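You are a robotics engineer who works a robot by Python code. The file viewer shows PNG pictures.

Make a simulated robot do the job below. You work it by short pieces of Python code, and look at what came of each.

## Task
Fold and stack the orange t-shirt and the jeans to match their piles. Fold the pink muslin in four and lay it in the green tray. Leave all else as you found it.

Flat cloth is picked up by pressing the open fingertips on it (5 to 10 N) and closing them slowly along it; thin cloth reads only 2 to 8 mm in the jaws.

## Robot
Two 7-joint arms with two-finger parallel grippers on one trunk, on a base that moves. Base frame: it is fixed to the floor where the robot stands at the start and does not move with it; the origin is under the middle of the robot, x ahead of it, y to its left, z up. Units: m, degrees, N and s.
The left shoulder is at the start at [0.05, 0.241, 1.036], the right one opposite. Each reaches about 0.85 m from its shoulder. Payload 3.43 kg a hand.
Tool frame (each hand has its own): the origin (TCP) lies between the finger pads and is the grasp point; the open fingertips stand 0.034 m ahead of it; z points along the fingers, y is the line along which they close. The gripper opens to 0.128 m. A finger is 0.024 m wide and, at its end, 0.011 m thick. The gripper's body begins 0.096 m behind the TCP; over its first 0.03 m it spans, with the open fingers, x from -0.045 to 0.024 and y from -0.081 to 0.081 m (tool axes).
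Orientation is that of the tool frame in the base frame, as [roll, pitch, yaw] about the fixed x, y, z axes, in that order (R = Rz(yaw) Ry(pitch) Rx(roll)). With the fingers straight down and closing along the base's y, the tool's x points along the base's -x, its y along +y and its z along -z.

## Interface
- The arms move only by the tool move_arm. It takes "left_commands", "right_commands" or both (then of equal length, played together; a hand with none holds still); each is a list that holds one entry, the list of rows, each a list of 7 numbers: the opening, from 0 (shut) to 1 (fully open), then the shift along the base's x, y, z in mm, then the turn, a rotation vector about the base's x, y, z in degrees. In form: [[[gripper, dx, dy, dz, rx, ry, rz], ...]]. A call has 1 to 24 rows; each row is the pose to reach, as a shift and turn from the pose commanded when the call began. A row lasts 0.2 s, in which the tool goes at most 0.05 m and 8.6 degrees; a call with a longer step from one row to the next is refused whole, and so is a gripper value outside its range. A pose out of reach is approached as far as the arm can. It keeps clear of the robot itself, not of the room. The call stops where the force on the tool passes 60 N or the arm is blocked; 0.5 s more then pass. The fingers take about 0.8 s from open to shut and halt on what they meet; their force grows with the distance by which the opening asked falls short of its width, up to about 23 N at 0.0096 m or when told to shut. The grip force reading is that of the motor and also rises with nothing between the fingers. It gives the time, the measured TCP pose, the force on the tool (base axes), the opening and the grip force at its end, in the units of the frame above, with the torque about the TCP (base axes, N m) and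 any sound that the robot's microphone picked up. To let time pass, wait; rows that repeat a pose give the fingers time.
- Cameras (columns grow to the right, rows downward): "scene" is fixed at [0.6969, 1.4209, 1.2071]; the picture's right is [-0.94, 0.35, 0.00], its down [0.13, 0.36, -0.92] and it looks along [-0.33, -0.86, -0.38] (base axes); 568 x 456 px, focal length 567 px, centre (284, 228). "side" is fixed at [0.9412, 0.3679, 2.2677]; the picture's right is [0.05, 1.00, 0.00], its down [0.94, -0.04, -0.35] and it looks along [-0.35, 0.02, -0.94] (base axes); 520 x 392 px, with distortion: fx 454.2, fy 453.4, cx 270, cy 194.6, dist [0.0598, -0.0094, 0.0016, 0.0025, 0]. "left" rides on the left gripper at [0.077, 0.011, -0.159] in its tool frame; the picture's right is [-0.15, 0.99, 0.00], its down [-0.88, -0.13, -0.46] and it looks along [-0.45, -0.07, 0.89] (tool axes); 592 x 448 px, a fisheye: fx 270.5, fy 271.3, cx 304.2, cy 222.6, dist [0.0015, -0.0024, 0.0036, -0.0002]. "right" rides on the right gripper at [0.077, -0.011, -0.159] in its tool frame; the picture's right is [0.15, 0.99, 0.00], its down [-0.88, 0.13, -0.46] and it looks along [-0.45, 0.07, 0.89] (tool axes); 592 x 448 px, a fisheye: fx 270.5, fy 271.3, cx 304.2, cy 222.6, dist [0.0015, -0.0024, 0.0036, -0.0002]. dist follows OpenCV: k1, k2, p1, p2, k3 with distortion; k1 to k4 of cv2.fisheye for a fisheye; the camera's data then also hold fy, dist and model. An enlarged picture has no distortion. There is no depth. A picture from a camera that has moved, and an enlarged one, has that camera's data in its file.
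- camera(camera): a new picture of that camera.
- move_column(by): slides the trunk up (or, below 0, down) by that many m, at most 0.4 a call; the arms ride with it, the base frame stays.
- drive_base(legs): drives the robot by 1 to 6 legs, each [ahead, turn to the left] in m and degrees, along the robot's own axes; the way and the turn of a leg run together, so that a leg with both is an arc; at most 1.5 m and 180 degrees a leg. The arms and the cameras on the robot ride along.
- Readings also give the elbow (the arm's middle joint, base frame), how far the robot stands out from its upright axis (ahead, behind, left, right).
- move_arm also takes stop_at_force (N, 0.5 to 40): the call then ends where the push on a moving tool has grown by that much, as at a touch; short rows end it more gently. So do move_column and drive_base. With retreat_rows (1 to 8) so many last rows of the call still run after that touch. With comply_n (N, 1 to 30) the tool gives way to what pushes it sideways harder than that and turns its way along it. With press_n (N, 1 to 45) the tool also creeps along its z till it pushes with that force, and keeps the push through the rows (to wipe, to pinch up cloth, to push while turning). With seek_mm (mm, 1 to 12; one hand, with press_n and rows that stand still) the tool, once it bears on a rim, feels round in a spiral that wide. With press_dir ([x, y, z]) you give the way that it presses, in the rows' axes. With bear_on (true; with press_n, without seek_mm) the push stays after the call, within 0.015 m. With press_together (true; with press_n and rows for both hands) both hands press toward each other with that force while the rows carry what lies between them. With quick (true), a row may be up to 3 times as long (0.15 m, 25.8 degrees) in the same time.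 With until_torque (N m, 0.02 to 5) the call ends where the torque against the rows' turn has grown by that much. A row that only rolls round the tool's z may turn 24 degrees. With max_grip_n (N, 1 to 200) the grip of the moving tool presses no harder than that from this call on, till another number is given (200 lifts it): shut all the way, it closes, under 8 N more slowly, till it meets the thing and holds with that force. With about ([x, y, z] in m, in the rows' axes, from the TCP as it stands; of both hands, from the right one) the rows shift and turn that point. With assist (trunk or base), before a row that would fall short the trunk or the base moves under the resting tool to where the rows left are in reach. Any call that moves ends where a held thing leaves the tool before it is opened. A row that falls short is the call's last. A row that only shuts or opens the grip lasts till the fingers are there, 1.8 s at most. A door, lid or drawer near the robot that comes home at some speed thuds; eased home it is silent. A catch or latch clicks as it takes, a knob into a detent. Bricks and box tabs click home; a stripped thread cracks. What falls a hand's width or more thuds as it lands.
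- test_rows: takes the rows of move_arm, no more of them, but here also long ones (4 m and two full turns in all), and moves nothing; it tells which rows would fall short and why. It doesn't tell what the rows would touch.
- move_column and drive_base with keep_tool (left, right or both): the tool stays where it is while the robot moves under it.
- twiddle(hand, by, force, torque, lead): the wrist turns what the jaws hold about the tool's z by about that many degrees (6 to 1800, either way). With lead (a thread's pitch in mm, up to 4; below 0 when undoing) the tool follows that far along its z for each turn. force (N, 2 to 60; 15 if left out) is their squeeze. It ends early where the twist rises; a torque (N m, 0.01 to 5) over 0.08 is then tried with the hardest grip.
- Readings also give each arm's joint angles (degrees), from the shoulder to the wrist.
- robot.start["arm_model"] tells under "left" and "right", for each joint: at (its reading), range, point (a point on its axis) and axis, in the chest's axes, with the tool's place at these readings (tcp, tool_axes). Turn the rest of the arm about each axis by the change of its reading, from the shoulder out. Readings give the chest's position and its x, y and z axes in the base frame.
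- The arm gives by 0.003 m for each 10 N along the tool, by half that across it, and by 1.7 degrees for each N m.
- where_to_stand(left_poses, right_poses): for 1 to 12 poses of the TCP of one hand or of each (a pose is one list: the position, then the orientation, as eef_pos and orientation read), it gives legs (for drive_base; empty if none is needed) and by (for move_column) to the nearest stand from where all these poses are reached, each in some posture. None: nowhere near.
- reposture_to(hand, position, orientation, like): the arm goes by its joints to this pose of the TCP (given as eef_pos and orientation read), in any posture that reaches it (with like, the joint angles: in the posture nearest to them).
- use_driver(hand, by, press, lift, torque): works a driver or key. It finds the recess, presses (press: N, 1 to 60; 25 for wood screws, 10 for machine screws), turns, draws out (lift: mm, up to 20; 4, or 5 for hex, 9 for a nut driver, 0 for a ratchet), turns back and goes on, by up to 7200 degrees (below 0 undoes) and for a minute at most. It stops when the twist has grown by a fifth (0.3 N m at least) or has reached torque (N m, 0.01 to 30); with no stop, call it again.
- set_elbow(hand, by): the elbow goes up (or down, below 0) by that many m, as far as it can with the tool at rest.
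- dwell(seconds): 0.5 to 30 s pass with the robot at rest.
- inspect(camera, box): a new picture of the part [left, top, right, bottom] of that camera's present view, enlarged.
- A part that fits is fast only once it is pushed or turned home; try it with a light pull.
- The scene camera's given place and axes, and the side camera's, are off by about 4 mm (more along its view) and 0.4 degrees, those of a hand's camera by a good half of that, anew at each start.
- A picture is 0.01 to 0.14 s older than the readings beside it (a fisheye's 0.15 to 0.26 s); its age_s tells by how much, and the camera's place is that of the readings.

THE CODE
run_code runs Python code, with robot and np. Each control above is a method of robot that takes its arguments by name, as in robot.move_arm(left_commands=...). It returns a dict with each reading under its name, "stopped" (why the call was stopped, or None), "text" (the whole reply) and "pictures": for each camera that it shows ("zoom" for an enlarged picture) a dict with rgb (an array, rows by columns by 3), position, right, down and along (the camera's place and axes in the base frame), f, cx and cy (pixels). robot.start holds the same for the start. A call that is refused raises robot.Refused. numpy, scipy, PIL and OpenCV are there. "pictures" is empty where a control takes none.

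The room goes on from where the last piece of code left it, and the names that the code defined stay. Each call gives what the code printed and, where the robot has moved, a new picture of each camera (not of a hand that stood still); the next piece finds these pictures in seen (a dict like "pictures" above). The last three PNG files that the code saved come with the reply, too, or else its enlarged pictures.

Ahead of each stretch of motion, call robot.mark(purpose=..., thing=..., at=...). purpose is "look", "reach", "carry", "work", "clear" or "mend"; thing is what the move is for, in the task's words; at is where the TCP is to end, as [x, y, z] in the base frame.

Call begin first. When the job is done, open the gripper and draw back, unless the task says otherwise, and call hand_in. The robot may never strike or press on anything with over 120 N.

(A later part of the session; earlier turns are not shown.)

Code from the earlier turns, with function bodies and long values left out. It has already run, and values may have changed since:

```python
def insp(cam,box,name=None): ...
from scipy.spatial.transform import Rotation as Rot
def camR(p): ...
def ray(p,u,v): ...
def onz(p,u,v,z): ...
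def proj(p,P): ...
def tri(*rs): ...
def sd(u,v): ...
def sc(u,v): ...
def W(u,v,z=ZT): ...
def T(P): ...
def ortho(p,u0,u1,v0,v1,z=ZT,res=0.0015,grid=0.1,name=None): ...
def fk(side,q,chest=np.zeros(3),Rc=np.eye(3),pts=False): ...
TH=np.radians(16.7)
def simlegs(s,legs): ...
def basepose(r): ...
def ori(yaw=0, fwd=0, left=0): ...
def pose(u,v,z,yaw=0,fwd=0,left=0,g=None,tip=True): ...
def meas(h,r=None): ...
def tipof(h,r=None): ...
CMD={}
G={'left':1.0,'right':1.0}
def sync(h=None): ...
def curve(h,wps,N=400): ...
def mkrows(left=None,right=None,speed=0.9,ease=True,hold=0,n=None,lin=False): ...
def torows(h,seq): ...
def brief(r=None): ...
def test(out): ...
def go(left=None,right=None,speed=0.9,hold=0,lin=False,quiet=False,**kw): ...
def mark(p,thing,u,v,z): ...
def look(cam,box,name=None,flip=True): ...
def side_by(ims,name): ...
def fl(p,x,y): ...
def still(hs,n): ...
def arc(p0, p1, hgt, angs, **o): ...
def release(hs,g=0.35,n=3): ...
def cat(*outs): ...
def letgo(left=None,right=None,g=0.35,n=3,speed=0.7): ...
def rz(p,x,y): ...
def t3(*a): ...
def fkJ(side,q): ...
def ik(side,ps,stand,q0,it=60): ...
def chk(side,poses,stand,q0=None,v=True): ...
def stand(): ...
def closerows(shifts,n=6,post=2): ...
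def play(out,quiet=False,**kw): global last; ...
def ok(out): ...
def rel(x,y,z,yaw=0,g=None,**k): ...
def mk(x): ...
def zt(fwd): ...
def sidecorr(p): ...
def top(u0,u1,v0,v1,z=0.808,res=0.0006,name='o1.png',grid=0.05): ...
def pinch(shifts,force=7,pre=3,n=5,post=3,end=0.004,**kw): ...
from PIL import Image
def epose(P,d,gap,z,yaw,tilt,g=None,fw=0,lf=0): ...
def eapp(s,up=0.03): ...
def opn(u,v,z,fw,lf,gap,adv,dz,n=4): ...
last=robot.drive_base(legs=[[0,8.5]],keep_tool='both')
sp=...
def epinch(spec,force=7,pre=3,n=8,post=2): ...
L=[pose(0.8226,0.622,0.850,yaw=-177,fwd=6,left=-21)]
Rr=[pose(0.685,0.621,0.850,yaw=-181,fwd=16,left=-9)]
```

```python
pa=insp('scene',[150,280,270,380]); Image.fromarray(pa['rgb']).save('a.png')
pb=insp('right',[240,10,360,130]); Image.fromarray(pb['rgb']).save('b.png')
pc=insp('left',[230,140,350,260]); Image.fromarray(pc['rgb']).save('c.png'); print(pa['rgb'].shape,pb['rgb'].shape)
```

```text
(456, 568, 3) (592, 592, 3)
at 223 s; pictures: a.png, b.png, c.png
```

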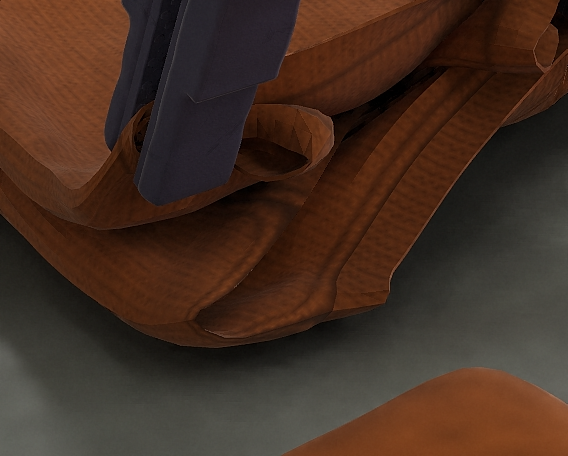

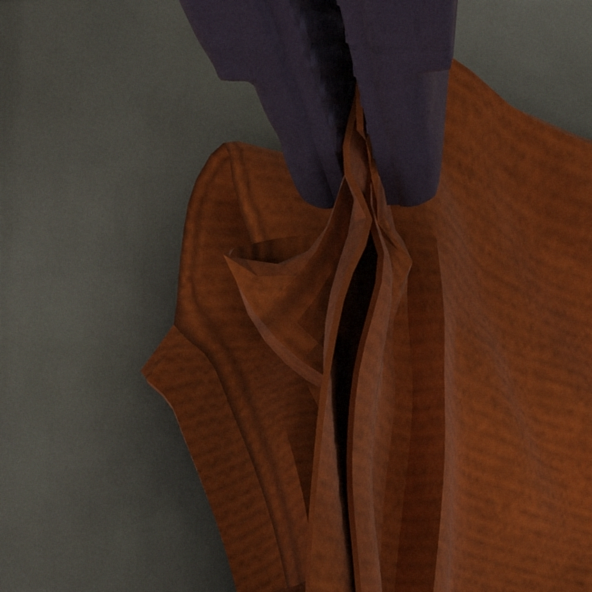

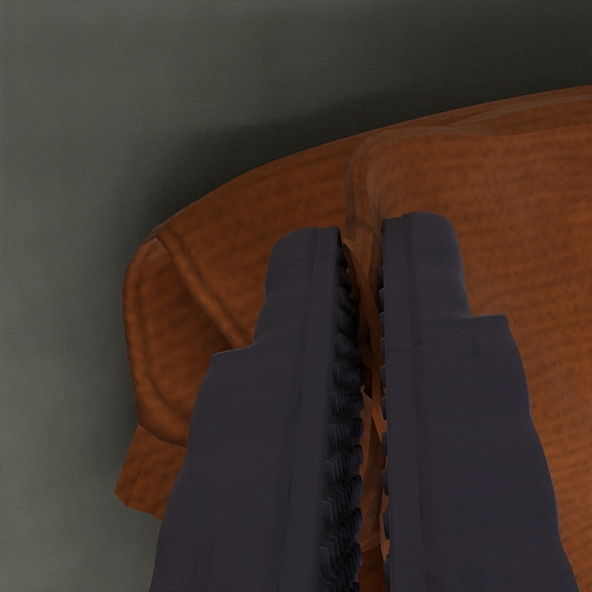

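```python
for nm,a,b,c in [('shoulder',(195,322),(228,145),(157,237)),('collar tip',(389,292),(142,373),(115,492)),('collar base',(333,311),(176,325),(138,425))]:
    X,e=tri(ray(pa,*a),ray(pb,*b),ray(pc,*c)); print(nm,T(X),e)
    X,e=tri(ray(pb,*b),ray(pc,*c)); print('   hands',T(X),e)
X,e=tri(ray(pa,137,187),ray(pc,340,228)); print('outer finger corner',T(X),e)
```

```text
shoulder [0.8294 0.6515 0.8239] [0.0045, 0.0025, 0.0023]
   hands [0.8317 0.6503 0.8234] [0.0005, 0.0005]
collar tip [0.7819 0.667  0.8199] [0.0053, 0.0021, 0.0036]
   hands [0.7845 0.6659 0.8169] [0.0002, 0.0002]
collar base [0.7941 0.6601 0.8166] [0.0045, 0.0026, 0.0022]
   hands [0.7963 0.659  0.8164] [0.0005, 0.0005]
outer finger corner [0.8301 0.6277 0.8511] [0.0035, 0.0035]
at 223 s; pictures: none, as the robot has not moved
```

```python
mark('mend','orange t-shirt',0.818,0.625,0.81)
sl=dict(P=(0.818,0.616),d=(0,-1),gap=0.064,end=0.012,z=0.812,z1=0.810,yaw=-177,t0=8,t1=11,fw=4)
Lw=[pose(0.821,0.623,0.840,yaw=-177,fwd=5,left=-14,g=0.0)]
Rw=[pose(0.684,0.621,0.848,yaw=-181,fwd=16,left=3)]
o1=mkrows(Lw,Rw,speed=0.6)
o2={'left':[epose((0.821-0.003*i/4,0.619-0.003*i/4),(0,-1),0.008+0.056*i/4,0.841,-177,14-6*i/4,g=(0.008+0.056*i/4)/.128,fw=5-i/4) for i in range(1,5)]}
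o2['left']+=[epose(sl['P'],sl['d'],sl['gap'],z,-177,8,g=0.5,fw=4) for z in (0.839,0.828,0.818,0.812)]
o2['right']=[o1['right'][-1]]*8
play(ok(cat(o1,o2)))
look('scene',[130,260,300,390],'c.png');look('right',[220,0,400,160],'a.png',flip=False);look('left',[220,120,400,280],'b.png',flip=False);
```

```text
every row is in reach
t=225.3 stopped=None
 l tip [0.818  0.6487 0.8077] z[ 0.07 -0.14 -0.99] y[ 0.04 -0.99  0.14] F [ 0.8 -1.4  1.9] open 0.0636 gf 0.0 q [  92   -2  -83   35   92  -89 -162] elb [0.51 0.75 1.05]
 r tip [0.6828 0.6211 0.8475] z[ 0.27  0.05 -0.96] y[-0.01 -1.   -0.05] F [ 0.4 -0.5  0.3] open 0.0076 gf 14.9 q [ 120    2 -111   90  -75   73  105] elb [0.64 0.32 1.19]
 base [ 0.2504  0.417  21.8444] chest z 1.036
left joints allow a turn about the tool's z of: [10.0, -330.0]
right joints allow a turn about the tool's z of: [70.0, -20.0]
stops so far: 1
at 225 s; pictures: scene, right, left, side, c.png, a.png, b.png
```

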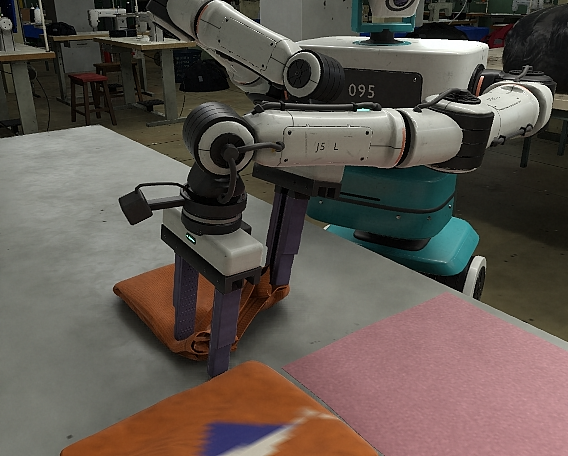

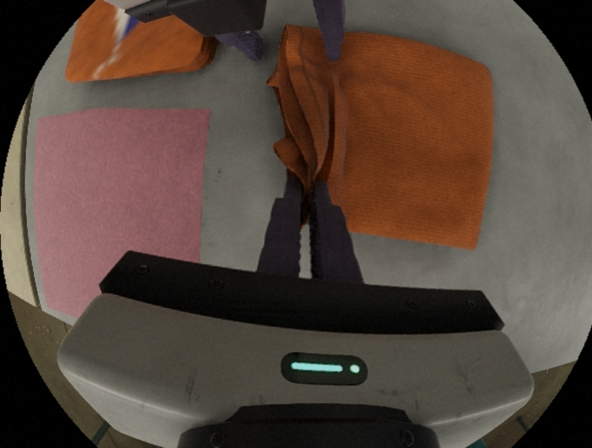

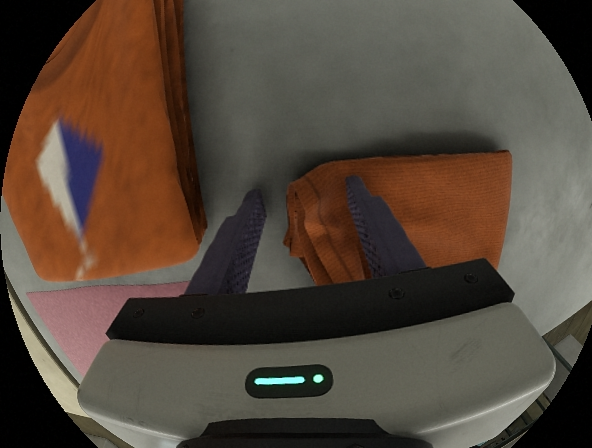

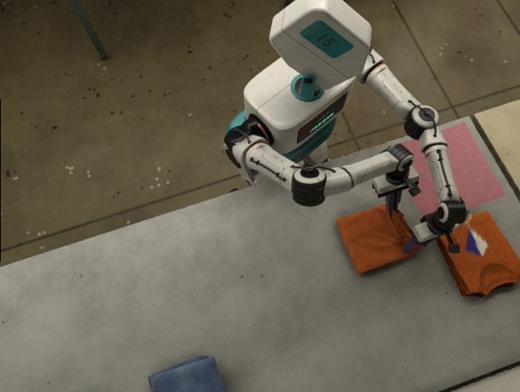

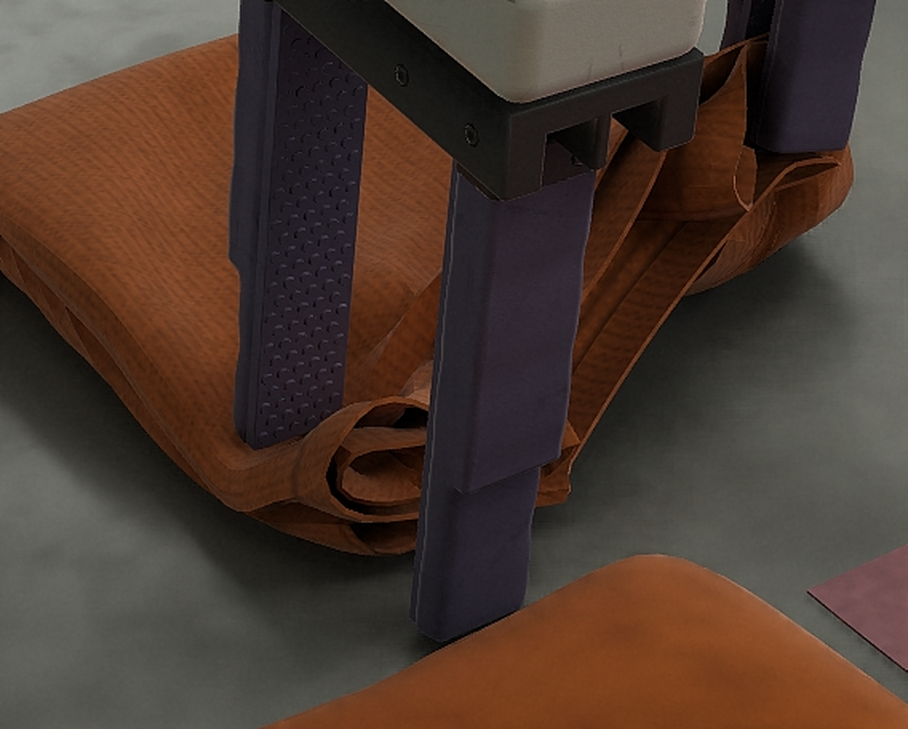

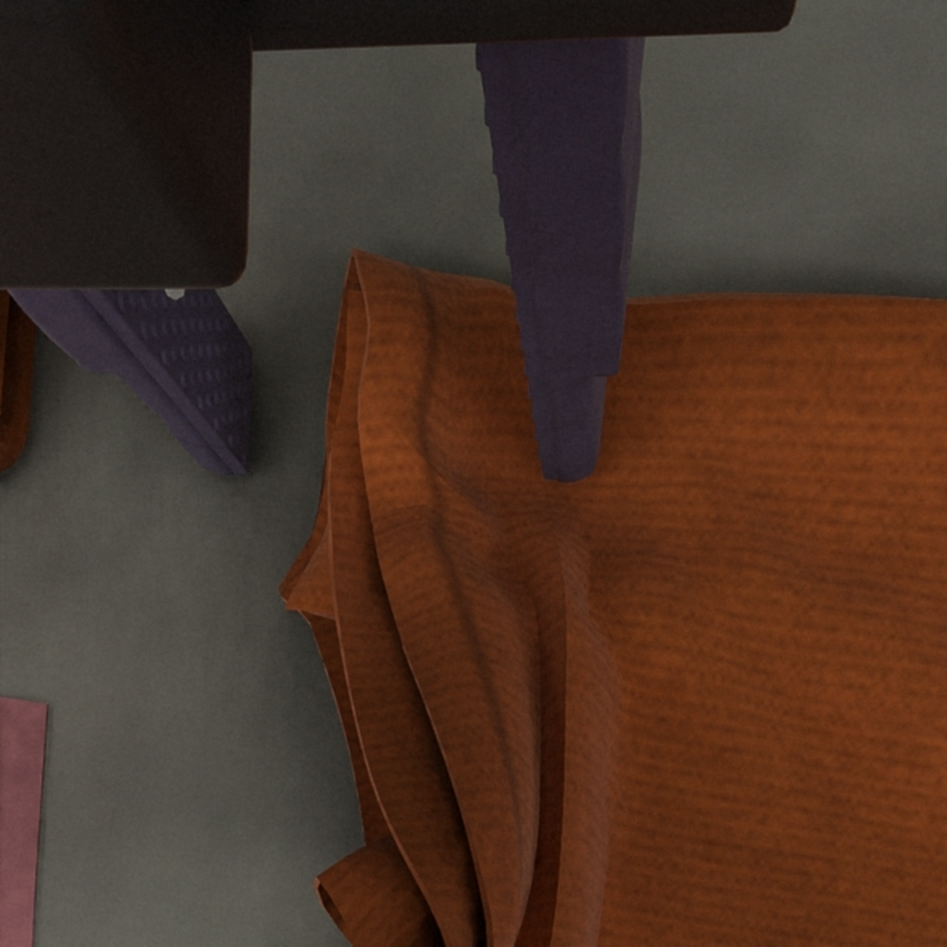

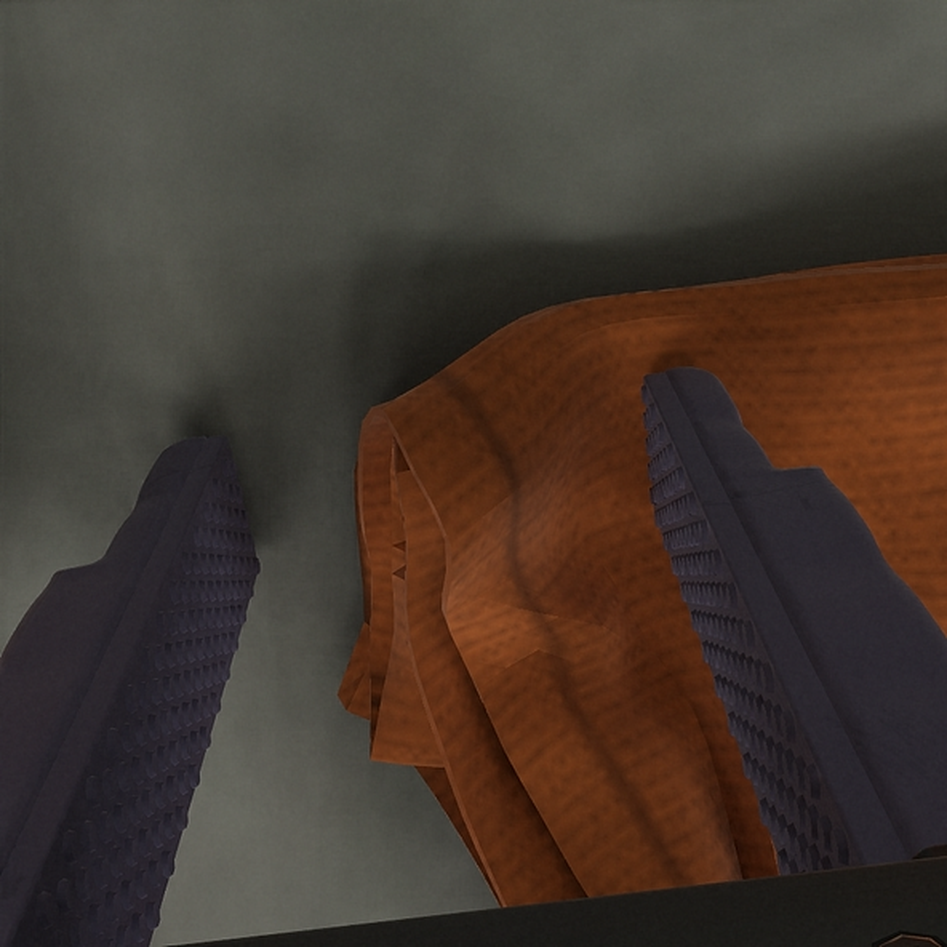

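```python
epinch({'left':sl},force=7,pre=2,n=8,post=3)
look('scene',[130,260,300,390],'c.png');look('right',[220,0,400,160],'a.png',flip=False);look('left',[220,120,400,280],'b.png',flip=False);
```

```text
t=228.3 stopped=None
 l tip [0.8185 0.6227 0.809 ] z[ 0.07 -0.19 -0.98] y[ 0.05 -0.98  0.2 ] F [-1.9  3.4  6.2] open 0.0080 gf 14.7 q [  91   -4  -81   35   93  -89 -161] elb [0.51 0.74 1.04]
 r tip [0.6822 0.6208 0.848 ] z[ 0.27  0.05 -0.96] y[-0.01 -1.   -0.05] F [-0.4 -0.1  0.6] open 0.0076 gf 14.9 q [ 120    2 -111   90  -75   73  105] elb [0.64 0.32 1.19]
 base [ 0.2501  0.4169 21.8408] chest z 1.036
left joints allow a turn about the tool's z of: [10.0, -330.0]
stops so far: 1
at 228 s; pictures: scene, left, side, c.png, a.png, b.png
```

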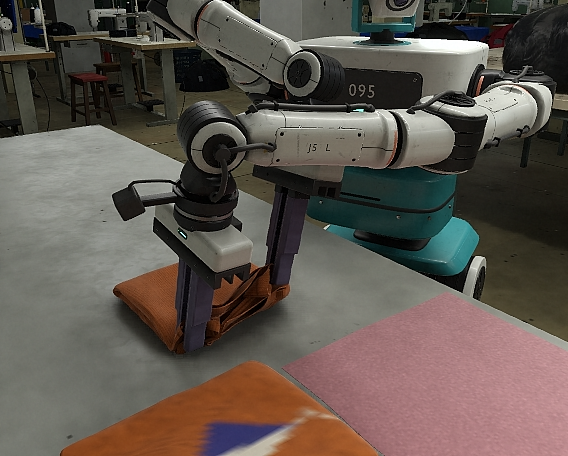

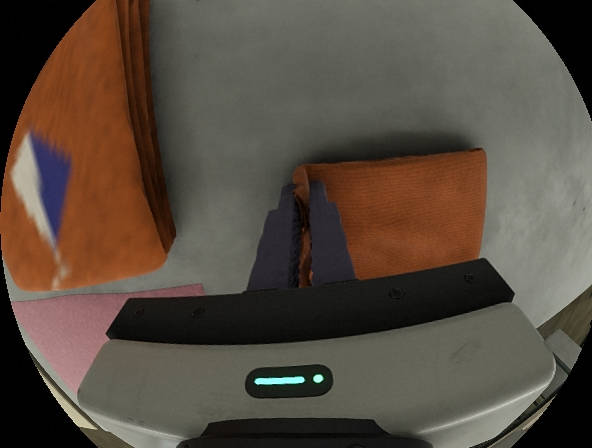

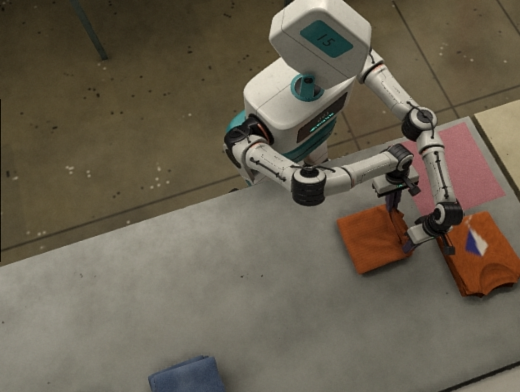

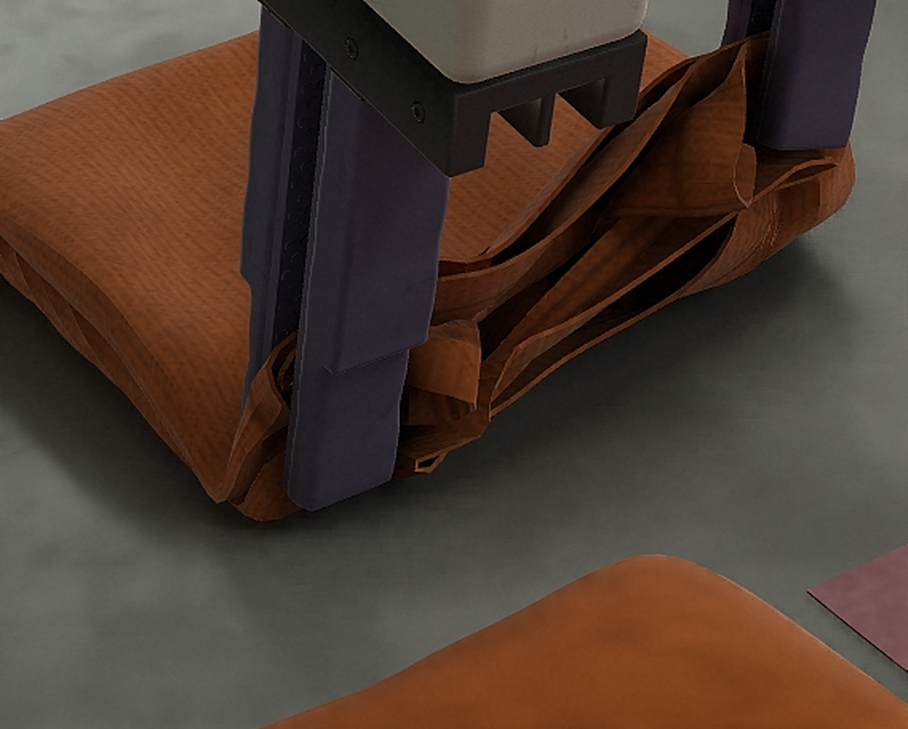

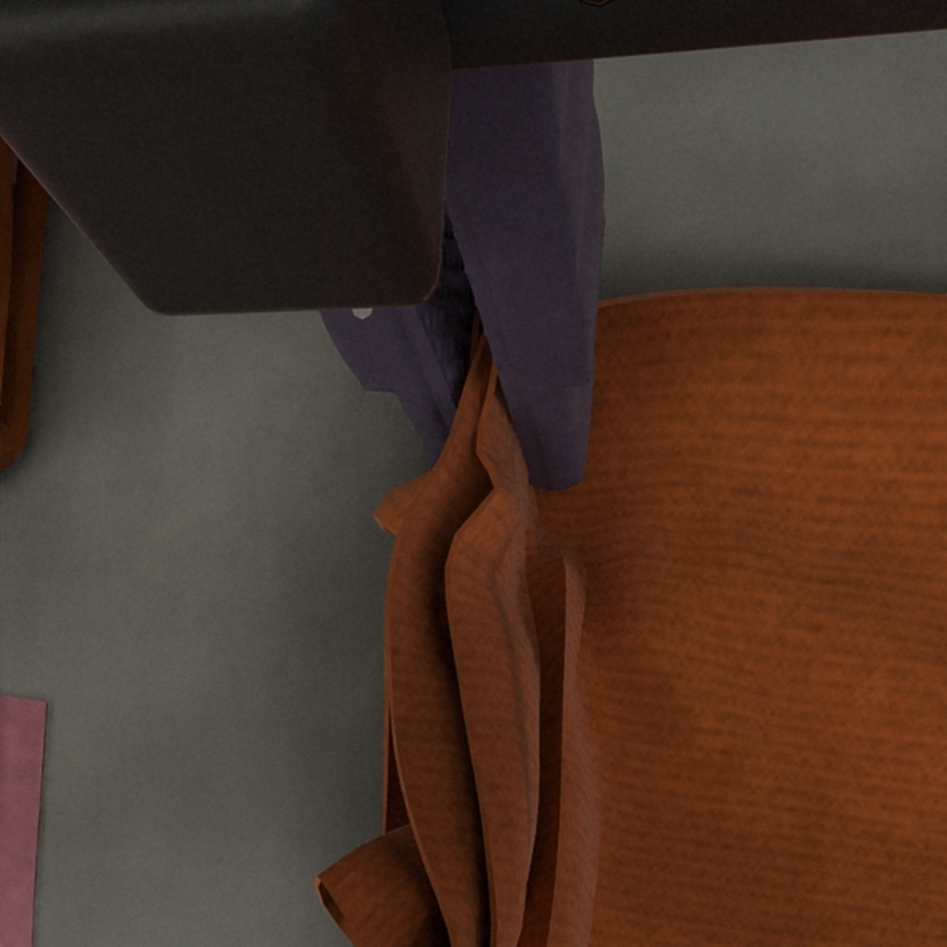

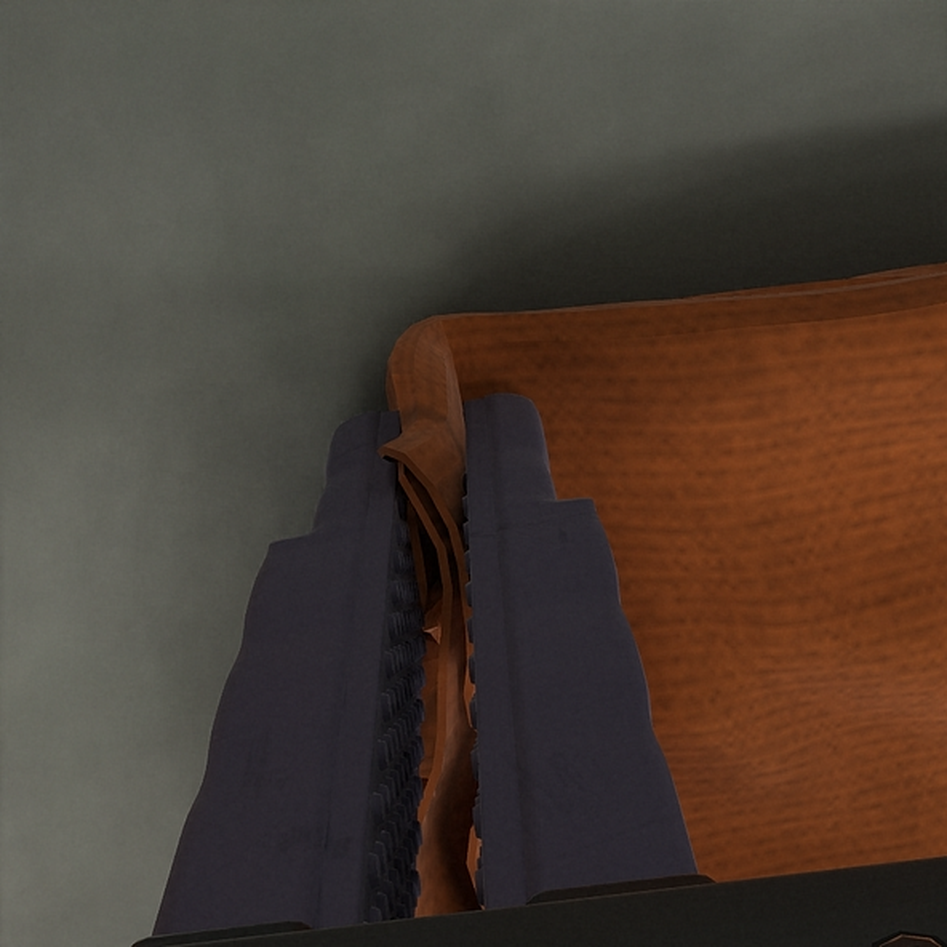

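```python
def pair(cu,cv,z,phi,fwd=0,left=0,r=0.068,tl=5,g=None,dz=0):
    a=np.array([np.cos(np.radians(phi)),np.sin(np.radians(phi))])
    return (pose(cu+r*a[0],cv+r*a[1],z-dz,yaw=-180+phi,fwd=fwd-tl*a[0],left=left-tl*a[1],g=g),
            pose(cu-r*a[0],cv-r*a[1],z+dz,yaw=-180+phi,fwd=fwd+tl*a[0],left=left+tl*a[1],g=g))
mark('carry','orange t-shirt',0.80,0.61,0.93)
Lw=[pose(0.818,0.620,0.86,yaw=-176,fwd=4,left=-11),pose(0.808,0.612,0.93,yaw=-173,fwd=4,left=-10)]
Rw=[pose(0.683,0.618,0.868,yaw=-180,fwd=16,left=2),pose(0.673,0.600,0.93,yaw=-176,fwd=15,left=1)]
play(ok(mkrows(Lw,Rw,speed=0.4)))
look('scene',[90,180,330,390],'c.png');
```

```text
every row is in reach
t=230.2 stopped=None
 l tip [0.8073 0.6129 0.928 ] z[ 0.07 -0.17 -0.98] y[ 0.12 -0.98  0.18] F [-0.1  1.  -1.7] open 0.0076 gf 13.6 q [ 103   -9  -76   26   93 -101 -157] elb [0.5  0.71 1.11]
 r tip [0.6713 0.6    0.9299] z[ 0.26  0.02 -0.97] y[ 0.07 -1.    0.  ] F [ 0.1  0.3 -0.1] open 0.0076 gf 14.8 q [ 127    5 -105   88  -68   84   95] elb [0.62 0.3  1.22]
 base [ 0.2505  0.4173 21.8444] chest z 1.036
left joints allow a turn about the tool's z of: [10.0, -330.0]
right joints allow a turn about the tool's z of: [110.0, -10.0]
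stops so far: 1
at 230 s; pictures: scene, right, left, side, c.png
```

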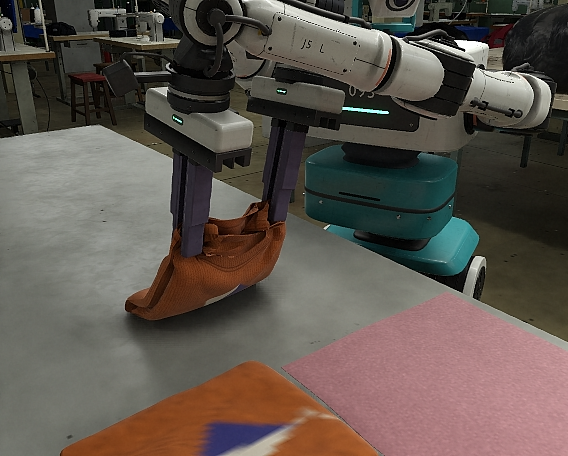

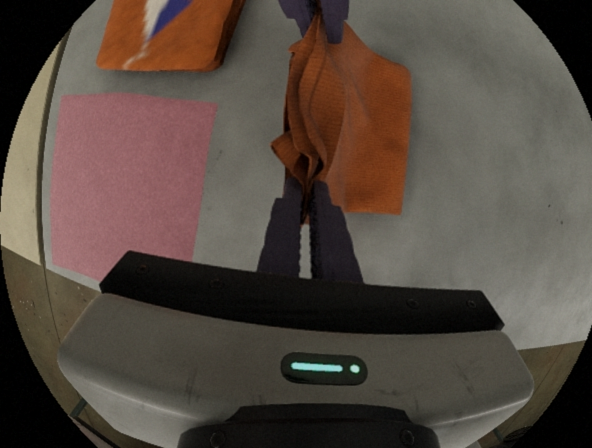

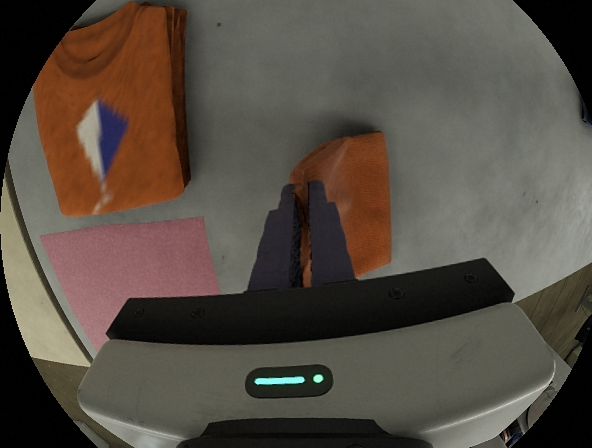

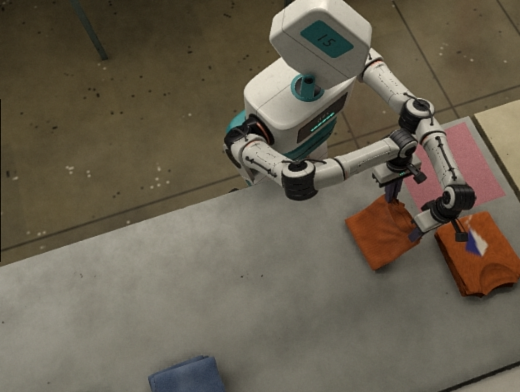

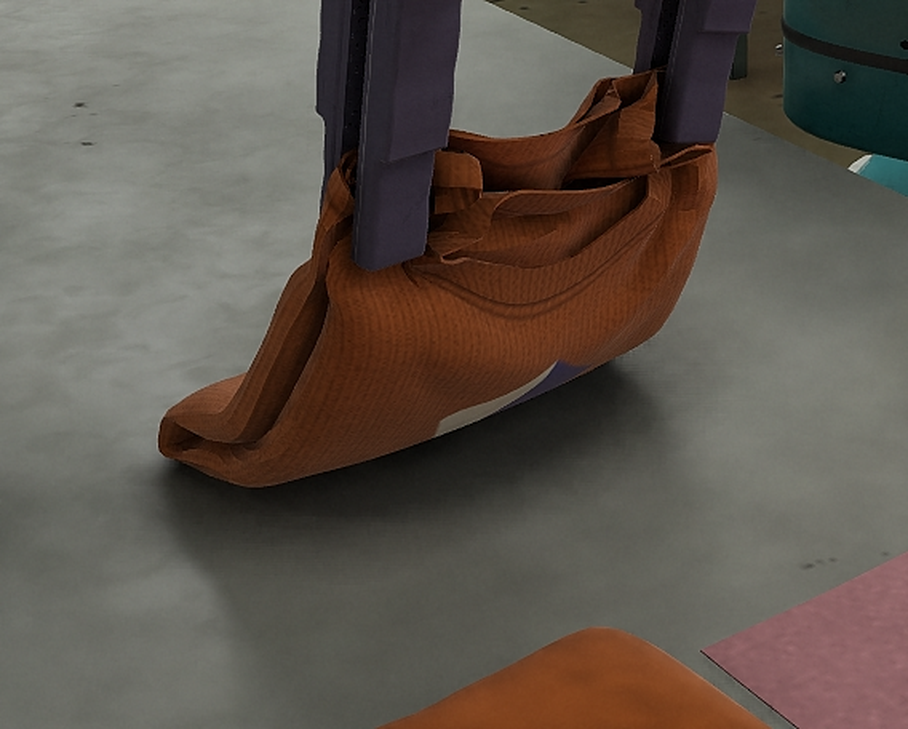

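```python
def armpts(side,q,st):
    u,v,h,cz=st; Rc=Rot.from_euler('z',np.degrees(TH)+h,degrees=True).as_matrix(); c=W(u,v,cz)
    x,Rx,J,P=fkJ(side,np.array(q,float)); f=lambda p:T(c+Rc@p)
    cam=x+Rx@np.array([0.077,0.011 if side=='left' else -0.011,-0.159])
    return dict(sh=f(P[1]),el=f(P[3]),wr=f(P[5]),tcp=f(x),cam=f(cam),body=f(x+Rx@np.array([0,0,-0.11])))
def segd(p,a,b):
    t=np.clip((p-a)@(b-a)/((b-a)@(b-a)),0,1); return np.linalg.norm(p-a-t*(b-a))
def clear(ql,qr,st):
    l=armpts('left',ql,st); r=armpts('right',qr,st)
    return (round(segd(r['cam'],l['el'],l['wr']),3),round(segd(r['cam'],l['wr'],l['body']),3),round(min(segd(r['wr'],l['el'],l['wr']),segd(l['wr'],r['el'],r['wr'])),3),round(min(segd(l['cam'],r['el'],r['wr']),segd(l['cam'],r['wr'],r['body'])),3))
print('threshold',clear([94,2,-84,38,97,-88,-165],[115,-11,-113,70,-71,82,97],(0.2505,0.417,21.84,1.036)))
print('now',clear(last['left_joint angles'],last['right_joint angles'],stand()))
def chk2(prs,st,ql=None,qr=None):
    ql=last['left_joint angles'] if ql is None else ql; qr=last['right_joint angles'] if qr is None else qr
    for l,r in prs:
        ql,e1,m1,_=ik('left',l,st,ql); qr,e2,m2,_=ik('right',r,st,qr)
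        print(np.round(ql).astype(int),'e%.0f m%.0f'%(e1*1e3,m1),np.round(qr).astype(int),'e%.0f m%.0f'%(e2*1e3,m2),clear(ql,qr,st))
    return ql,qr
h0=basepose(last)[2]
ce=np.array(basepose(last)[:2])+Rot.from_euler('z',h0,degrees=True).apply([0.50,0.05,0])[:2]; print(ce)
PP=[pair(0.725,0.605,1.00,15,fwd=10,left=-3,tl=6),pair(0.71,0.615,1.06,45,fwd=11,left=0,tl=6),pair(0.70,0.635,1.09,80,fwd=13,left=3,tl=6),pair(ce[0],ce[1],1.10,h0+87,fwd=15,left=6,tl=6)]
ql,qr=chk2(PP,stand())
for st in [(0.25,0.75,3,1.036),(0.25,0.75,8,1.036),(0.25,0.78,4,1.036)]:
    print(st)
    chk2([pair(0.775,0.828,1.065,90,fwd=18,tl=6),pair(0.86,0.828,0.985,90,fwd=22,tl=6),pair(0.97,0.828,0.865,90,fwd=28,tl=6),pair(1.02,0.828,0.865,90,fwd=34,tl=6)],st,ql,qr)
```

```text
threshold (np.float64(0.069), np.float64(0.091), np.float64(0.066), np.float64(0.239))
now (np.float64(0.069), np.float64(0.105), np.float64(0.106), np.float64(0.249))
[0.696  0.6498]
[ 114  -14  -89   16  105 -106 -154] e0 m9 [ 135    4 -103   82  -60   91   79] e0 m24 (np.float64(0.04), np.float64(0.101), np.float64(0.091), np.float64(0.247))
[ 124   -1 -102   34  122 -104 -120] e0 m11 [ 140   11 -100   83  -57   93   46] e0 m22 (np.float64(0.089), np.float64(0.101), np.float64(0.163), np.float64(0.248))
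[ 133   16 -105   58  125  -98  -79] e0 m17 [ 139   13 -100   77  -57   93    5] e0 m22 (np.float64(0.121), np.float64(0.101), np.float64(0.192), np.float64(0.249))
[ 139   25 -104   75  122  -94  -43] e0 m21 [ 137   11 -100   68  -57   93  -30] e0 m22 (np.float64(0.126), np.float64(0.1), np.float64(0.192), np.float64(0.25))
(0.25, 0.75, 3, 1.036)
[ 133   27 -102   78  117  -89  -42] e0 m26 [ 134   11 -102   70  -62   88  -29] e0 m27 (np.float64(0.127), np.float64(0.1), np.float64(0.192), np.float64(0.25))
[ 120   24 -103   72  105  -79  -46] e0 m36 [ 121    9 -104   65  -74   79  -33] e0 m32 (np.float64(0.127), np.float64(0.099), np.float64(0.191), np.float64(0.25))
[ 102   15 -101   53   93  -64  -54] e0 m38 [ 102    2 -103   45  -89   66  -42] e0 m25 (np.float64(0.126), np.float64(0.099), np.float64(0.19), np.float64(0.25))
[ 97   9 -97  39  88 -59 -61] e0 m32 [ 97  -5 -98  28 -95  61 -50] e0 m18 (np.float64(0.126), np.float64(0.098), np.float64(0.189), np.float64(0.249))
(0.25, 0.75, 8, 1.036)
[ 131   20 -101   72  117  -88  -46] e0 m27 [ 135   18 -104   76  -63   89  -26] e0 m26 (np.float64(0.127), np.float64(0.1), np.float64(0.192), np.float64(0.25))
[ 119   16 -101   65  106  -78  -50] e0 m37 [ 123   17 -105   72  -75   79  -29] e0 m36 (np.float64(0.127), np.float64(0.099), np.float64(0.191), np.float64(0.25))
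[100   5 -99  41  95 -64 -61] e0 m28 [ 104   12 -105   56  -91   66  -36] e0 m35 (np.float64(0.126), np.float64(0.099), np.float64(0.19), np.float64(0.25))
[ 95  -7 -93  15  92 -60 -75] e0 m13 [  99    8 -100   44  -98   62  -41] e0 m31 (np.float64(0.126), np.float64(0.098), np.float64(0.189), np.float64(0.249))
(0.25, 0.78, 4, 1.036)
[ 132   22 -102   75  117  -88  -41] e0 m27 [ 134   17 -103   75  -62   88  -30] e0 m27 (np.float64(0.127), np.float64(0.1), np.float64(0.192), np.float64(0.25))
[ 120   19 -102   69  106  -79  -44] e0 m36 [ 122   16 -104   71  -75   79  -33] e0 m36 (np.float64(0.127), np.float64(0.099), np.float64(0.191), np.float64(0.25))
[ 101    9 -101   48   93  -64  -53] e0 m32 [ 103   10 -104   53  -90   65  -40] e0 m33 (np.float64(0.126), np.float64(0.099), np.float64(0.19), np.float64(0.25))
[ 97   2 -96  32  88 -60 -61] e0 m25 [ 98   5 -99  40 -96  61 -46] e0 m28 (np.float64(0.126), np.float64(0.098), np.float64(0.189), np.float64(0.249))
at 230 s; pictures: none, as the robot has not moved
```

```python
def pair(cu,cv,z,phi,fwd=0,left=0,r=0.068,tl=5,g=None,dz=0,lag=0,sp=0):
    a=np.array([np.cos(np.radians(phi)),np.sin(np.radians(phi))])
    return (pose(cu+r*a[0],cv+r*a[1],z-dz,yaw=-180+phi,fwd=fwd-tl*a[0],left=left-tl*a[1]-sp,g=g),
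            pose(cu-r*a[0],cv-r*a[1],z+dz,yaw=-180+phi-lag,fwd=fwd+tl*a[0],left=left+tl*a[1]+sp,g=g))
PP=[pair(0.728,0.612,0.995,14,fwd=10,left=-4,tl=6,lag=10,sp=6),pair(0.71,0.622,1.06,42,fwd=11,left=-1,tl=6,lag=10,sp=3),pair(0.70,0.637,1.09,78,fwd=13,left=3,tl=6,lag=4),pair(ce[0],ce[1],1.10,h0+87,fwd=15,left=6,tl=6)]
out=mkrows([p[0] for p in PP],[p[1] for p in PP],speed=0.75)
print(len(out['left']))
ql,qr=chk2(list(zip(out['left'],out['right']))[::2],stand())
print(test(out)['text'])
from scipy.optimize import least_squares
def pathpts(s,legs,n=12):
    P=[]
    for d,t in legs:
        for i in range(1,n+1): P.append(simlegs(s,[[d*i/n,t*i/n]]))
        s=P[-1]
    return np.array(P)
s0=basepose(last); goal=np.array([0.248,0.76,4])
def res(x):
    legs=x.reshape(-1,2)*[1,100]; P=pathpts(s0,legs); e=P[-1]-goal
    lim=0.252-0.035*np.clip((P[:,2]-35)/30,0,1)
    return np.r_[e[0]*100,e[1]*100,e[2]*0.5,np.maximum(P[:,0]-lim,0)*60,legs[:,0]*0.6,legs[:,1]*0.004]
r=least_squares(res,np.array([-0.1,0.5,0.25,0.2,0.15,-0.85])); legs=(r.x.reshape(-1,2)*[1,100]); print(legs); print(np.round(pathpts(s0,legs,3),3))
```

```text
19
[ 107   -9  -86   24  105 -100 -157] e0 m14 [ 129    6 -103   88  -67   85   94] e0 m29 (np.float64(0.076), np.float64(0.108), np.float64(0.111), np.float64(0.251))
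[ 114   -9  -92   18  114 -105 -151] e0 m10 [ 134    8 -101   85  -62   88   87] e0 m27 (np.float64(0.092), np.float64(0.117), np.float64(0.135), np.float64(0.256))
[ 120   -4  -99   25  122 -105 -137] e0 m10 [ 138   10 -100   84  -59   91   72] e0 m24 (np.float64(0.105), np.float64(0.117), np.float64(0.162), np.float64(0.257))
[ 124    1 -103   33  126 -103 -123] e0 m12 [140  11 -99  83 -58  92  57] e0 m23 (np.float64(0.113), np.float64(0.115), np.float64(0.181), np.float64(0.258))
[ 128    7 -105   42  127 -101 -109] e0 m14 [140  12 -99  82 -57  92  43] e0 m23 (np.float64(0.118), np.float64(0.11), np.float64(0.193), np.float64(0.255))
[ 131   11 -106   50  127  -99  -96] e0 m16 [ 140   12 -100   80  -57   92   27] e0 m23 (np.float64(0.12), np.float64(0.105), np.float64(0.197), np.float64(0.252))
[ 133   15 -106   57  126  -98  -82] e0 m17 [ 140   13 -100   77  -56   93   12] e0 m22 (np.float64(0.12), np.float64(0.1), np.float64(0.192), np.float64(0.249))
[ 135   19 -105   64  125  -96  -68] e0 m19 [ 140   13 -101   75  -57   92   -3] e0 m23 (np.float64(0.121), np.float64(0.099), np.float64(0.191), np.float64(0.249))
[ 137   23 -104   71  123  -95  -53] e0 m20 [ 139   12 -101   71  -57   92  -19] e0 m23 (np.float64(0.123), np.float64(0.099), np.float64(0.191), np.float64(0.249))
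[ 138   25 -103   75  122  -94  -43] e0 m21 [ 138   11 -102   68  -56   92  -30] e0 m23 (np.float64(0.126), np.float64(0.1), np.float64(0.192), np.float64(0.25))
every row is in reach
every row is in reach
[[ -0.157   58.2454]
 [  0.4311   4.1445]
 [  0.0506 -80.2289]]
[[ 0.206  0.39  41.259]
 [ 0.173  0.35  60.675]
 [ 0.156  0.301 80.09 ]
 [ 0.179  0.442 81.471]
 [ 0.198  0.585 82.853]
 [ 0.215  0.728 84.234]
 [ 0.22   0.743 57.491]
 [ 0.232  0.755 30.748]
 [ 0.248  0.76   4.005]]
at 230 s; pictures: scene, side
```

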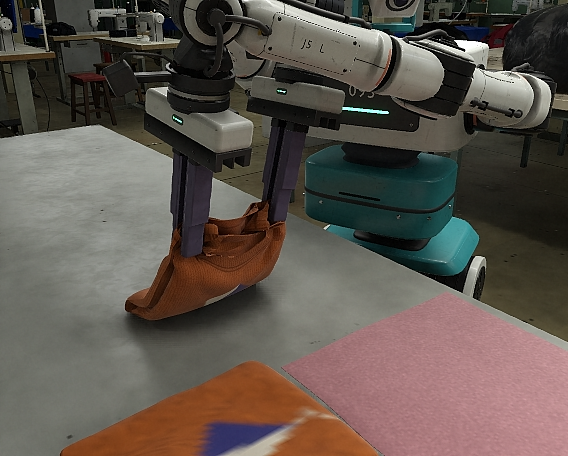

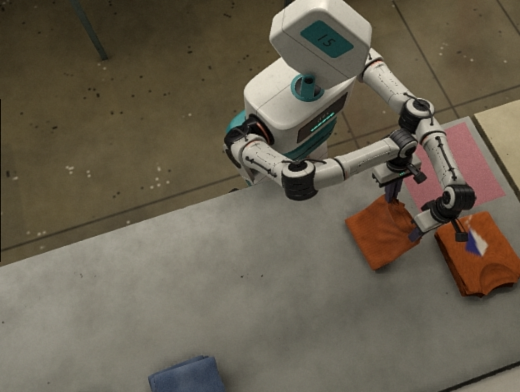

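```python
mark('carry','orange t-shirt',ce[0],ce[1],1.10)
play(ok(out))
look('scene',[90,60,400,390],'c.png');
```

```text
every row is in reach
t=234.5 stopped=None
 l tip [0.6743 0.7141 1.0998] z[ 0.29  0.01 -0.96] y[0.91 0.32 0.27] F [ 2.4  1.4 -2.6] open 0.0072 gf 13.0 q [ 127   26  -84   75  109 -104  -39] elb [0.38 0.85 1.21]
 r tip [0.7168 0.5849 1.0998] z[ 0.23  0.2  -0.95] y[0.91 0.3  0.28] F [-1.2  0.6 -0.1] open 0.0074 gf 14.6 q [127  11 -84  68 -72 102 -25] elb [0.63 0.26 1.22]
 base [ 0.2506  0.4172 21.8444] chest z 1.036
left joints allow a turn about the tool's z of: [130.0, -230.0]
right joints allow a turn about the tool's z of: [220.0, -150.0]
stops so far: 1
at 235 s; pictures: scene, right, left, side, c.png
```

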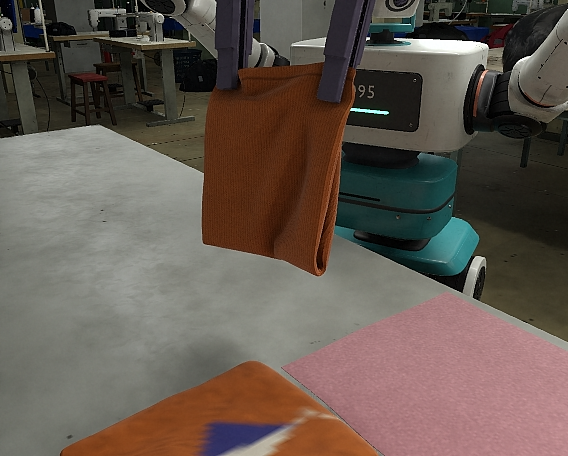

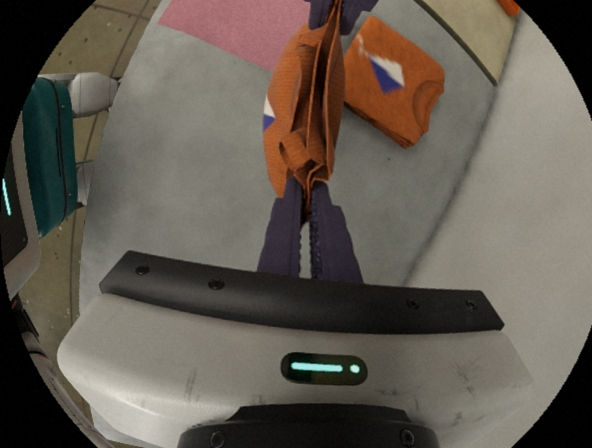

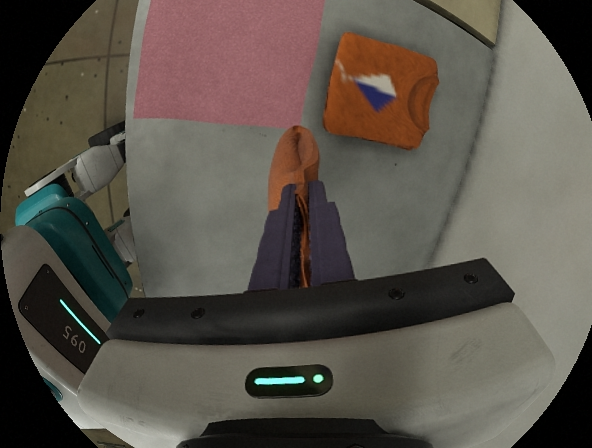

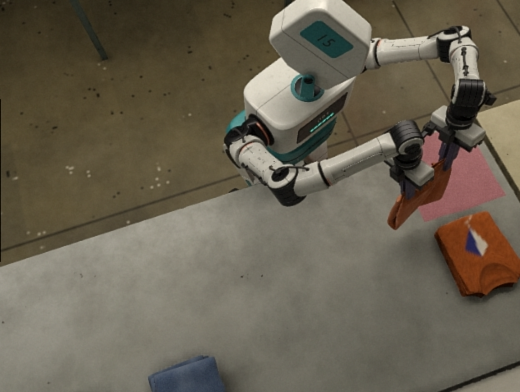

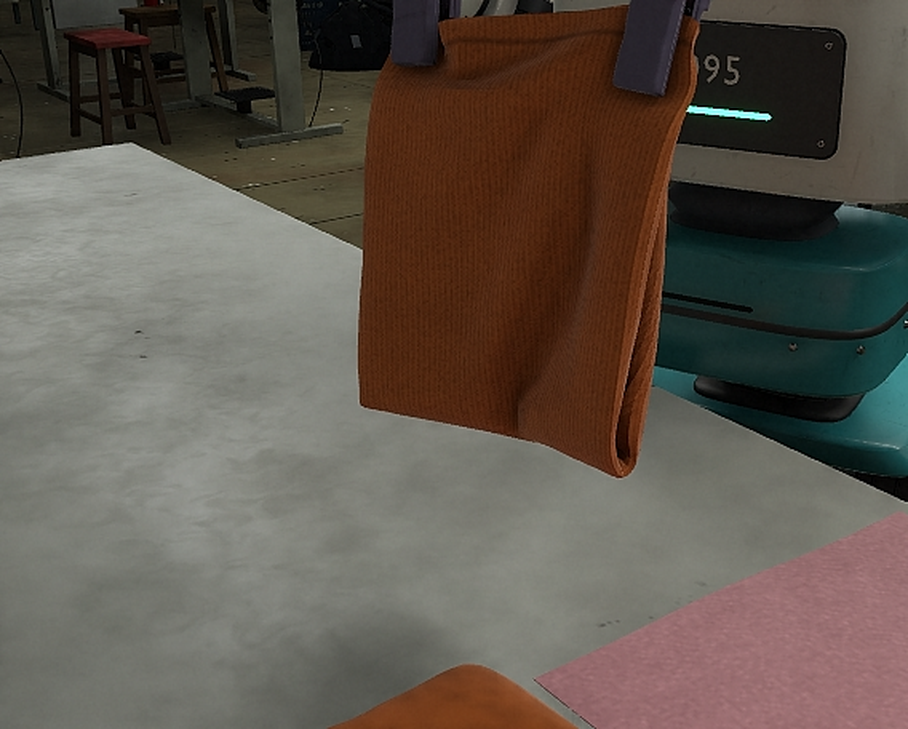

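```python
s0=basepose(last); goal=np.array([0.247,0.74,5])
def res(x):
    legs=x.reshape(-1,2)*[1,100]; P=pathpts(s0,legs); e=P[-1]-goal
    lim=0.252-0.035*np.clip((P[:,2]-35)/30,0,1)
    return np.r_[e[0]*100,e[1]*100,e[2]*0.5,np.maximum(P[:,0]-lim,0)*60,legs[:,0]*1.2,legs[:,1]*0.004]
r=least_squares(res,np.array([-0.1,0.5,0.25,0.2,0.15,-0.85])); legs=(r.x.reshape(-1,2)*[1,100]); print(legs); print(np.round(pathpts(s0,legs,3),3))
mark('carry','orange t-shirt',0.74,0.833,1.10)
last=robot.drive_base(legs=np.round(legs,3).tolist()); sync(); brief()
```

```text
[[ -0.0698  64.1504]
 [  0.3327   8.6136]
 [  0.0638 -89.6014]]
[[ 0.231  0.405 43.228]
 [ 0.218  0.386 64.611]
 [ 0.212  0.364 85.995]
 [ 0.217  0.474 88.866]
 [ 0.216  0.585 91.737]
 [ 0.21   0.696 94.608]
 [ 0.214  0.717 64.741]
 [ 0.227  0.733 34.874]
 [ 0.247  0.74   5.007]]
t=243.8 stopped=None
 l tip [0.7294 0.9119 1.0997] z[ 0.28 -0.07 -0.96] y[0.96 0.06 0.28] F [ 1.6  0.1 -1.4] open 0.0072 gf 12.4 q [ 126   26  -84   75  108 -104  -38] elb [0.48 1.13 1.21]
 r tip [0.7349 0.7767 1.0995] z[ 0.27  0.13 -0.95] y[0.96 0.03 0.28] F [-0.4  0.2  0.2] open 0.0074 gf 14.4 q [127  11 -83  68 -72 102 -25] elb [0.56 0.49 1.22]
 base [0.2404 0.7434 5.8568] chest z 1.036
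stops so far: 1
at 244 s; pictures: scene, right, left, side
```

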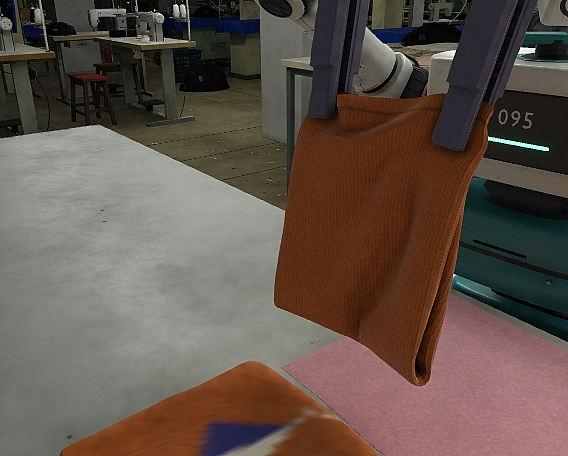

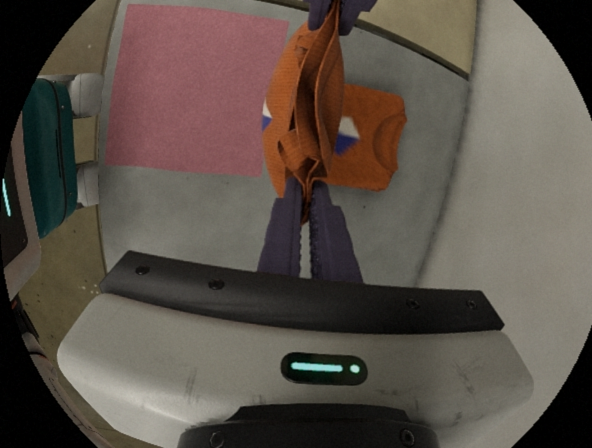

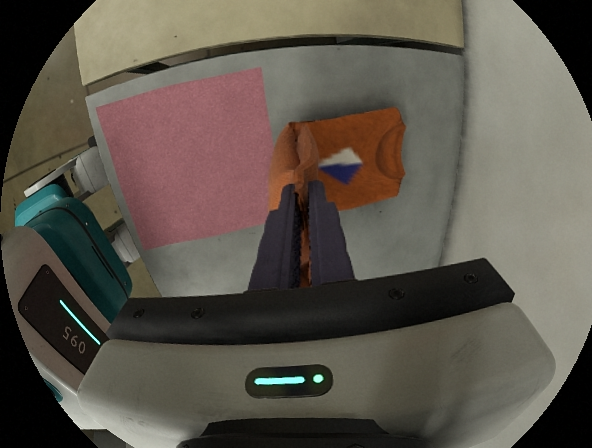

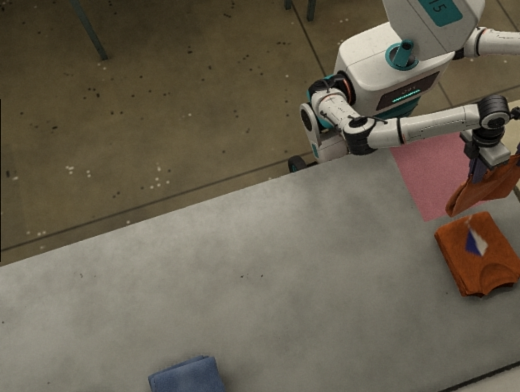

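```python
ortho(insp('left',[260,80,440,240]),0.72,1.08,0.68,0.98,z=0.836,res=0.0005,grid=0.02,name='o1.png')
ortho(insp('right',[250,50,430,210]),0.72,1.08,0.68,0.98,z=0.836,res=0.0005,grid=0.02,name='o2.png')
pl=look('left',[250,105,350,215],'a.png',flip=False)
ps=seen['scene']
for nm,a in [('right corner',(275,306)),('left corner',(421,386)),('mid',(358,341))]:
    o,d=ray(ps,*a)
    print(nm,[ (z,T(o+d*(z-o[2])/d[2])[:2]) for z in (0.89,0.90,0.91)])
sd=seen['side']; o,d=ray(sidecorr(sd),449,216); print([ (z,T(o+d*(z-o[2])/d[2])[:2]) for z in (0.89,0.90,0.91)])
X,e=tri(ray(ps,275,306),ray(sidecorr(sd),449,215)); print(T(X),e)
X,e=tri(ray(ps,421,386),ray(seen['left'],296,123)); print(T(X),e)
```

```text
right corner [(0.89, array([0.7546, 0.7236])), (0.9, array([0.7648, 0.7374])), (0.91, array([0.7749, 0.7512]))]
left corner [(0.89, array([0.7349, 0.9112])), (0.9, array([0.7456, 0.9191])), (0.91, array([0.7564, 0.927 ]))]
mid [(0.89, array([0.7299, 0.8278])), (0.9, array([0.7408, 0.8383])), (0.91, array([0.7517, 0.8488]))]
[(0.89, array([0.7715, 0.7639])), (0.9, array([0.7731, 0.759 ])), (0.91, array([0.7748, 0.7541]))]
[0.7741 0.7535 0.9118] [0.0022, 0.0022]
[0.7721 0.9376 0.9246] [0.0008, 0.0008]
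at 247 s; pictures: o1.png, o2.png, a.png
```

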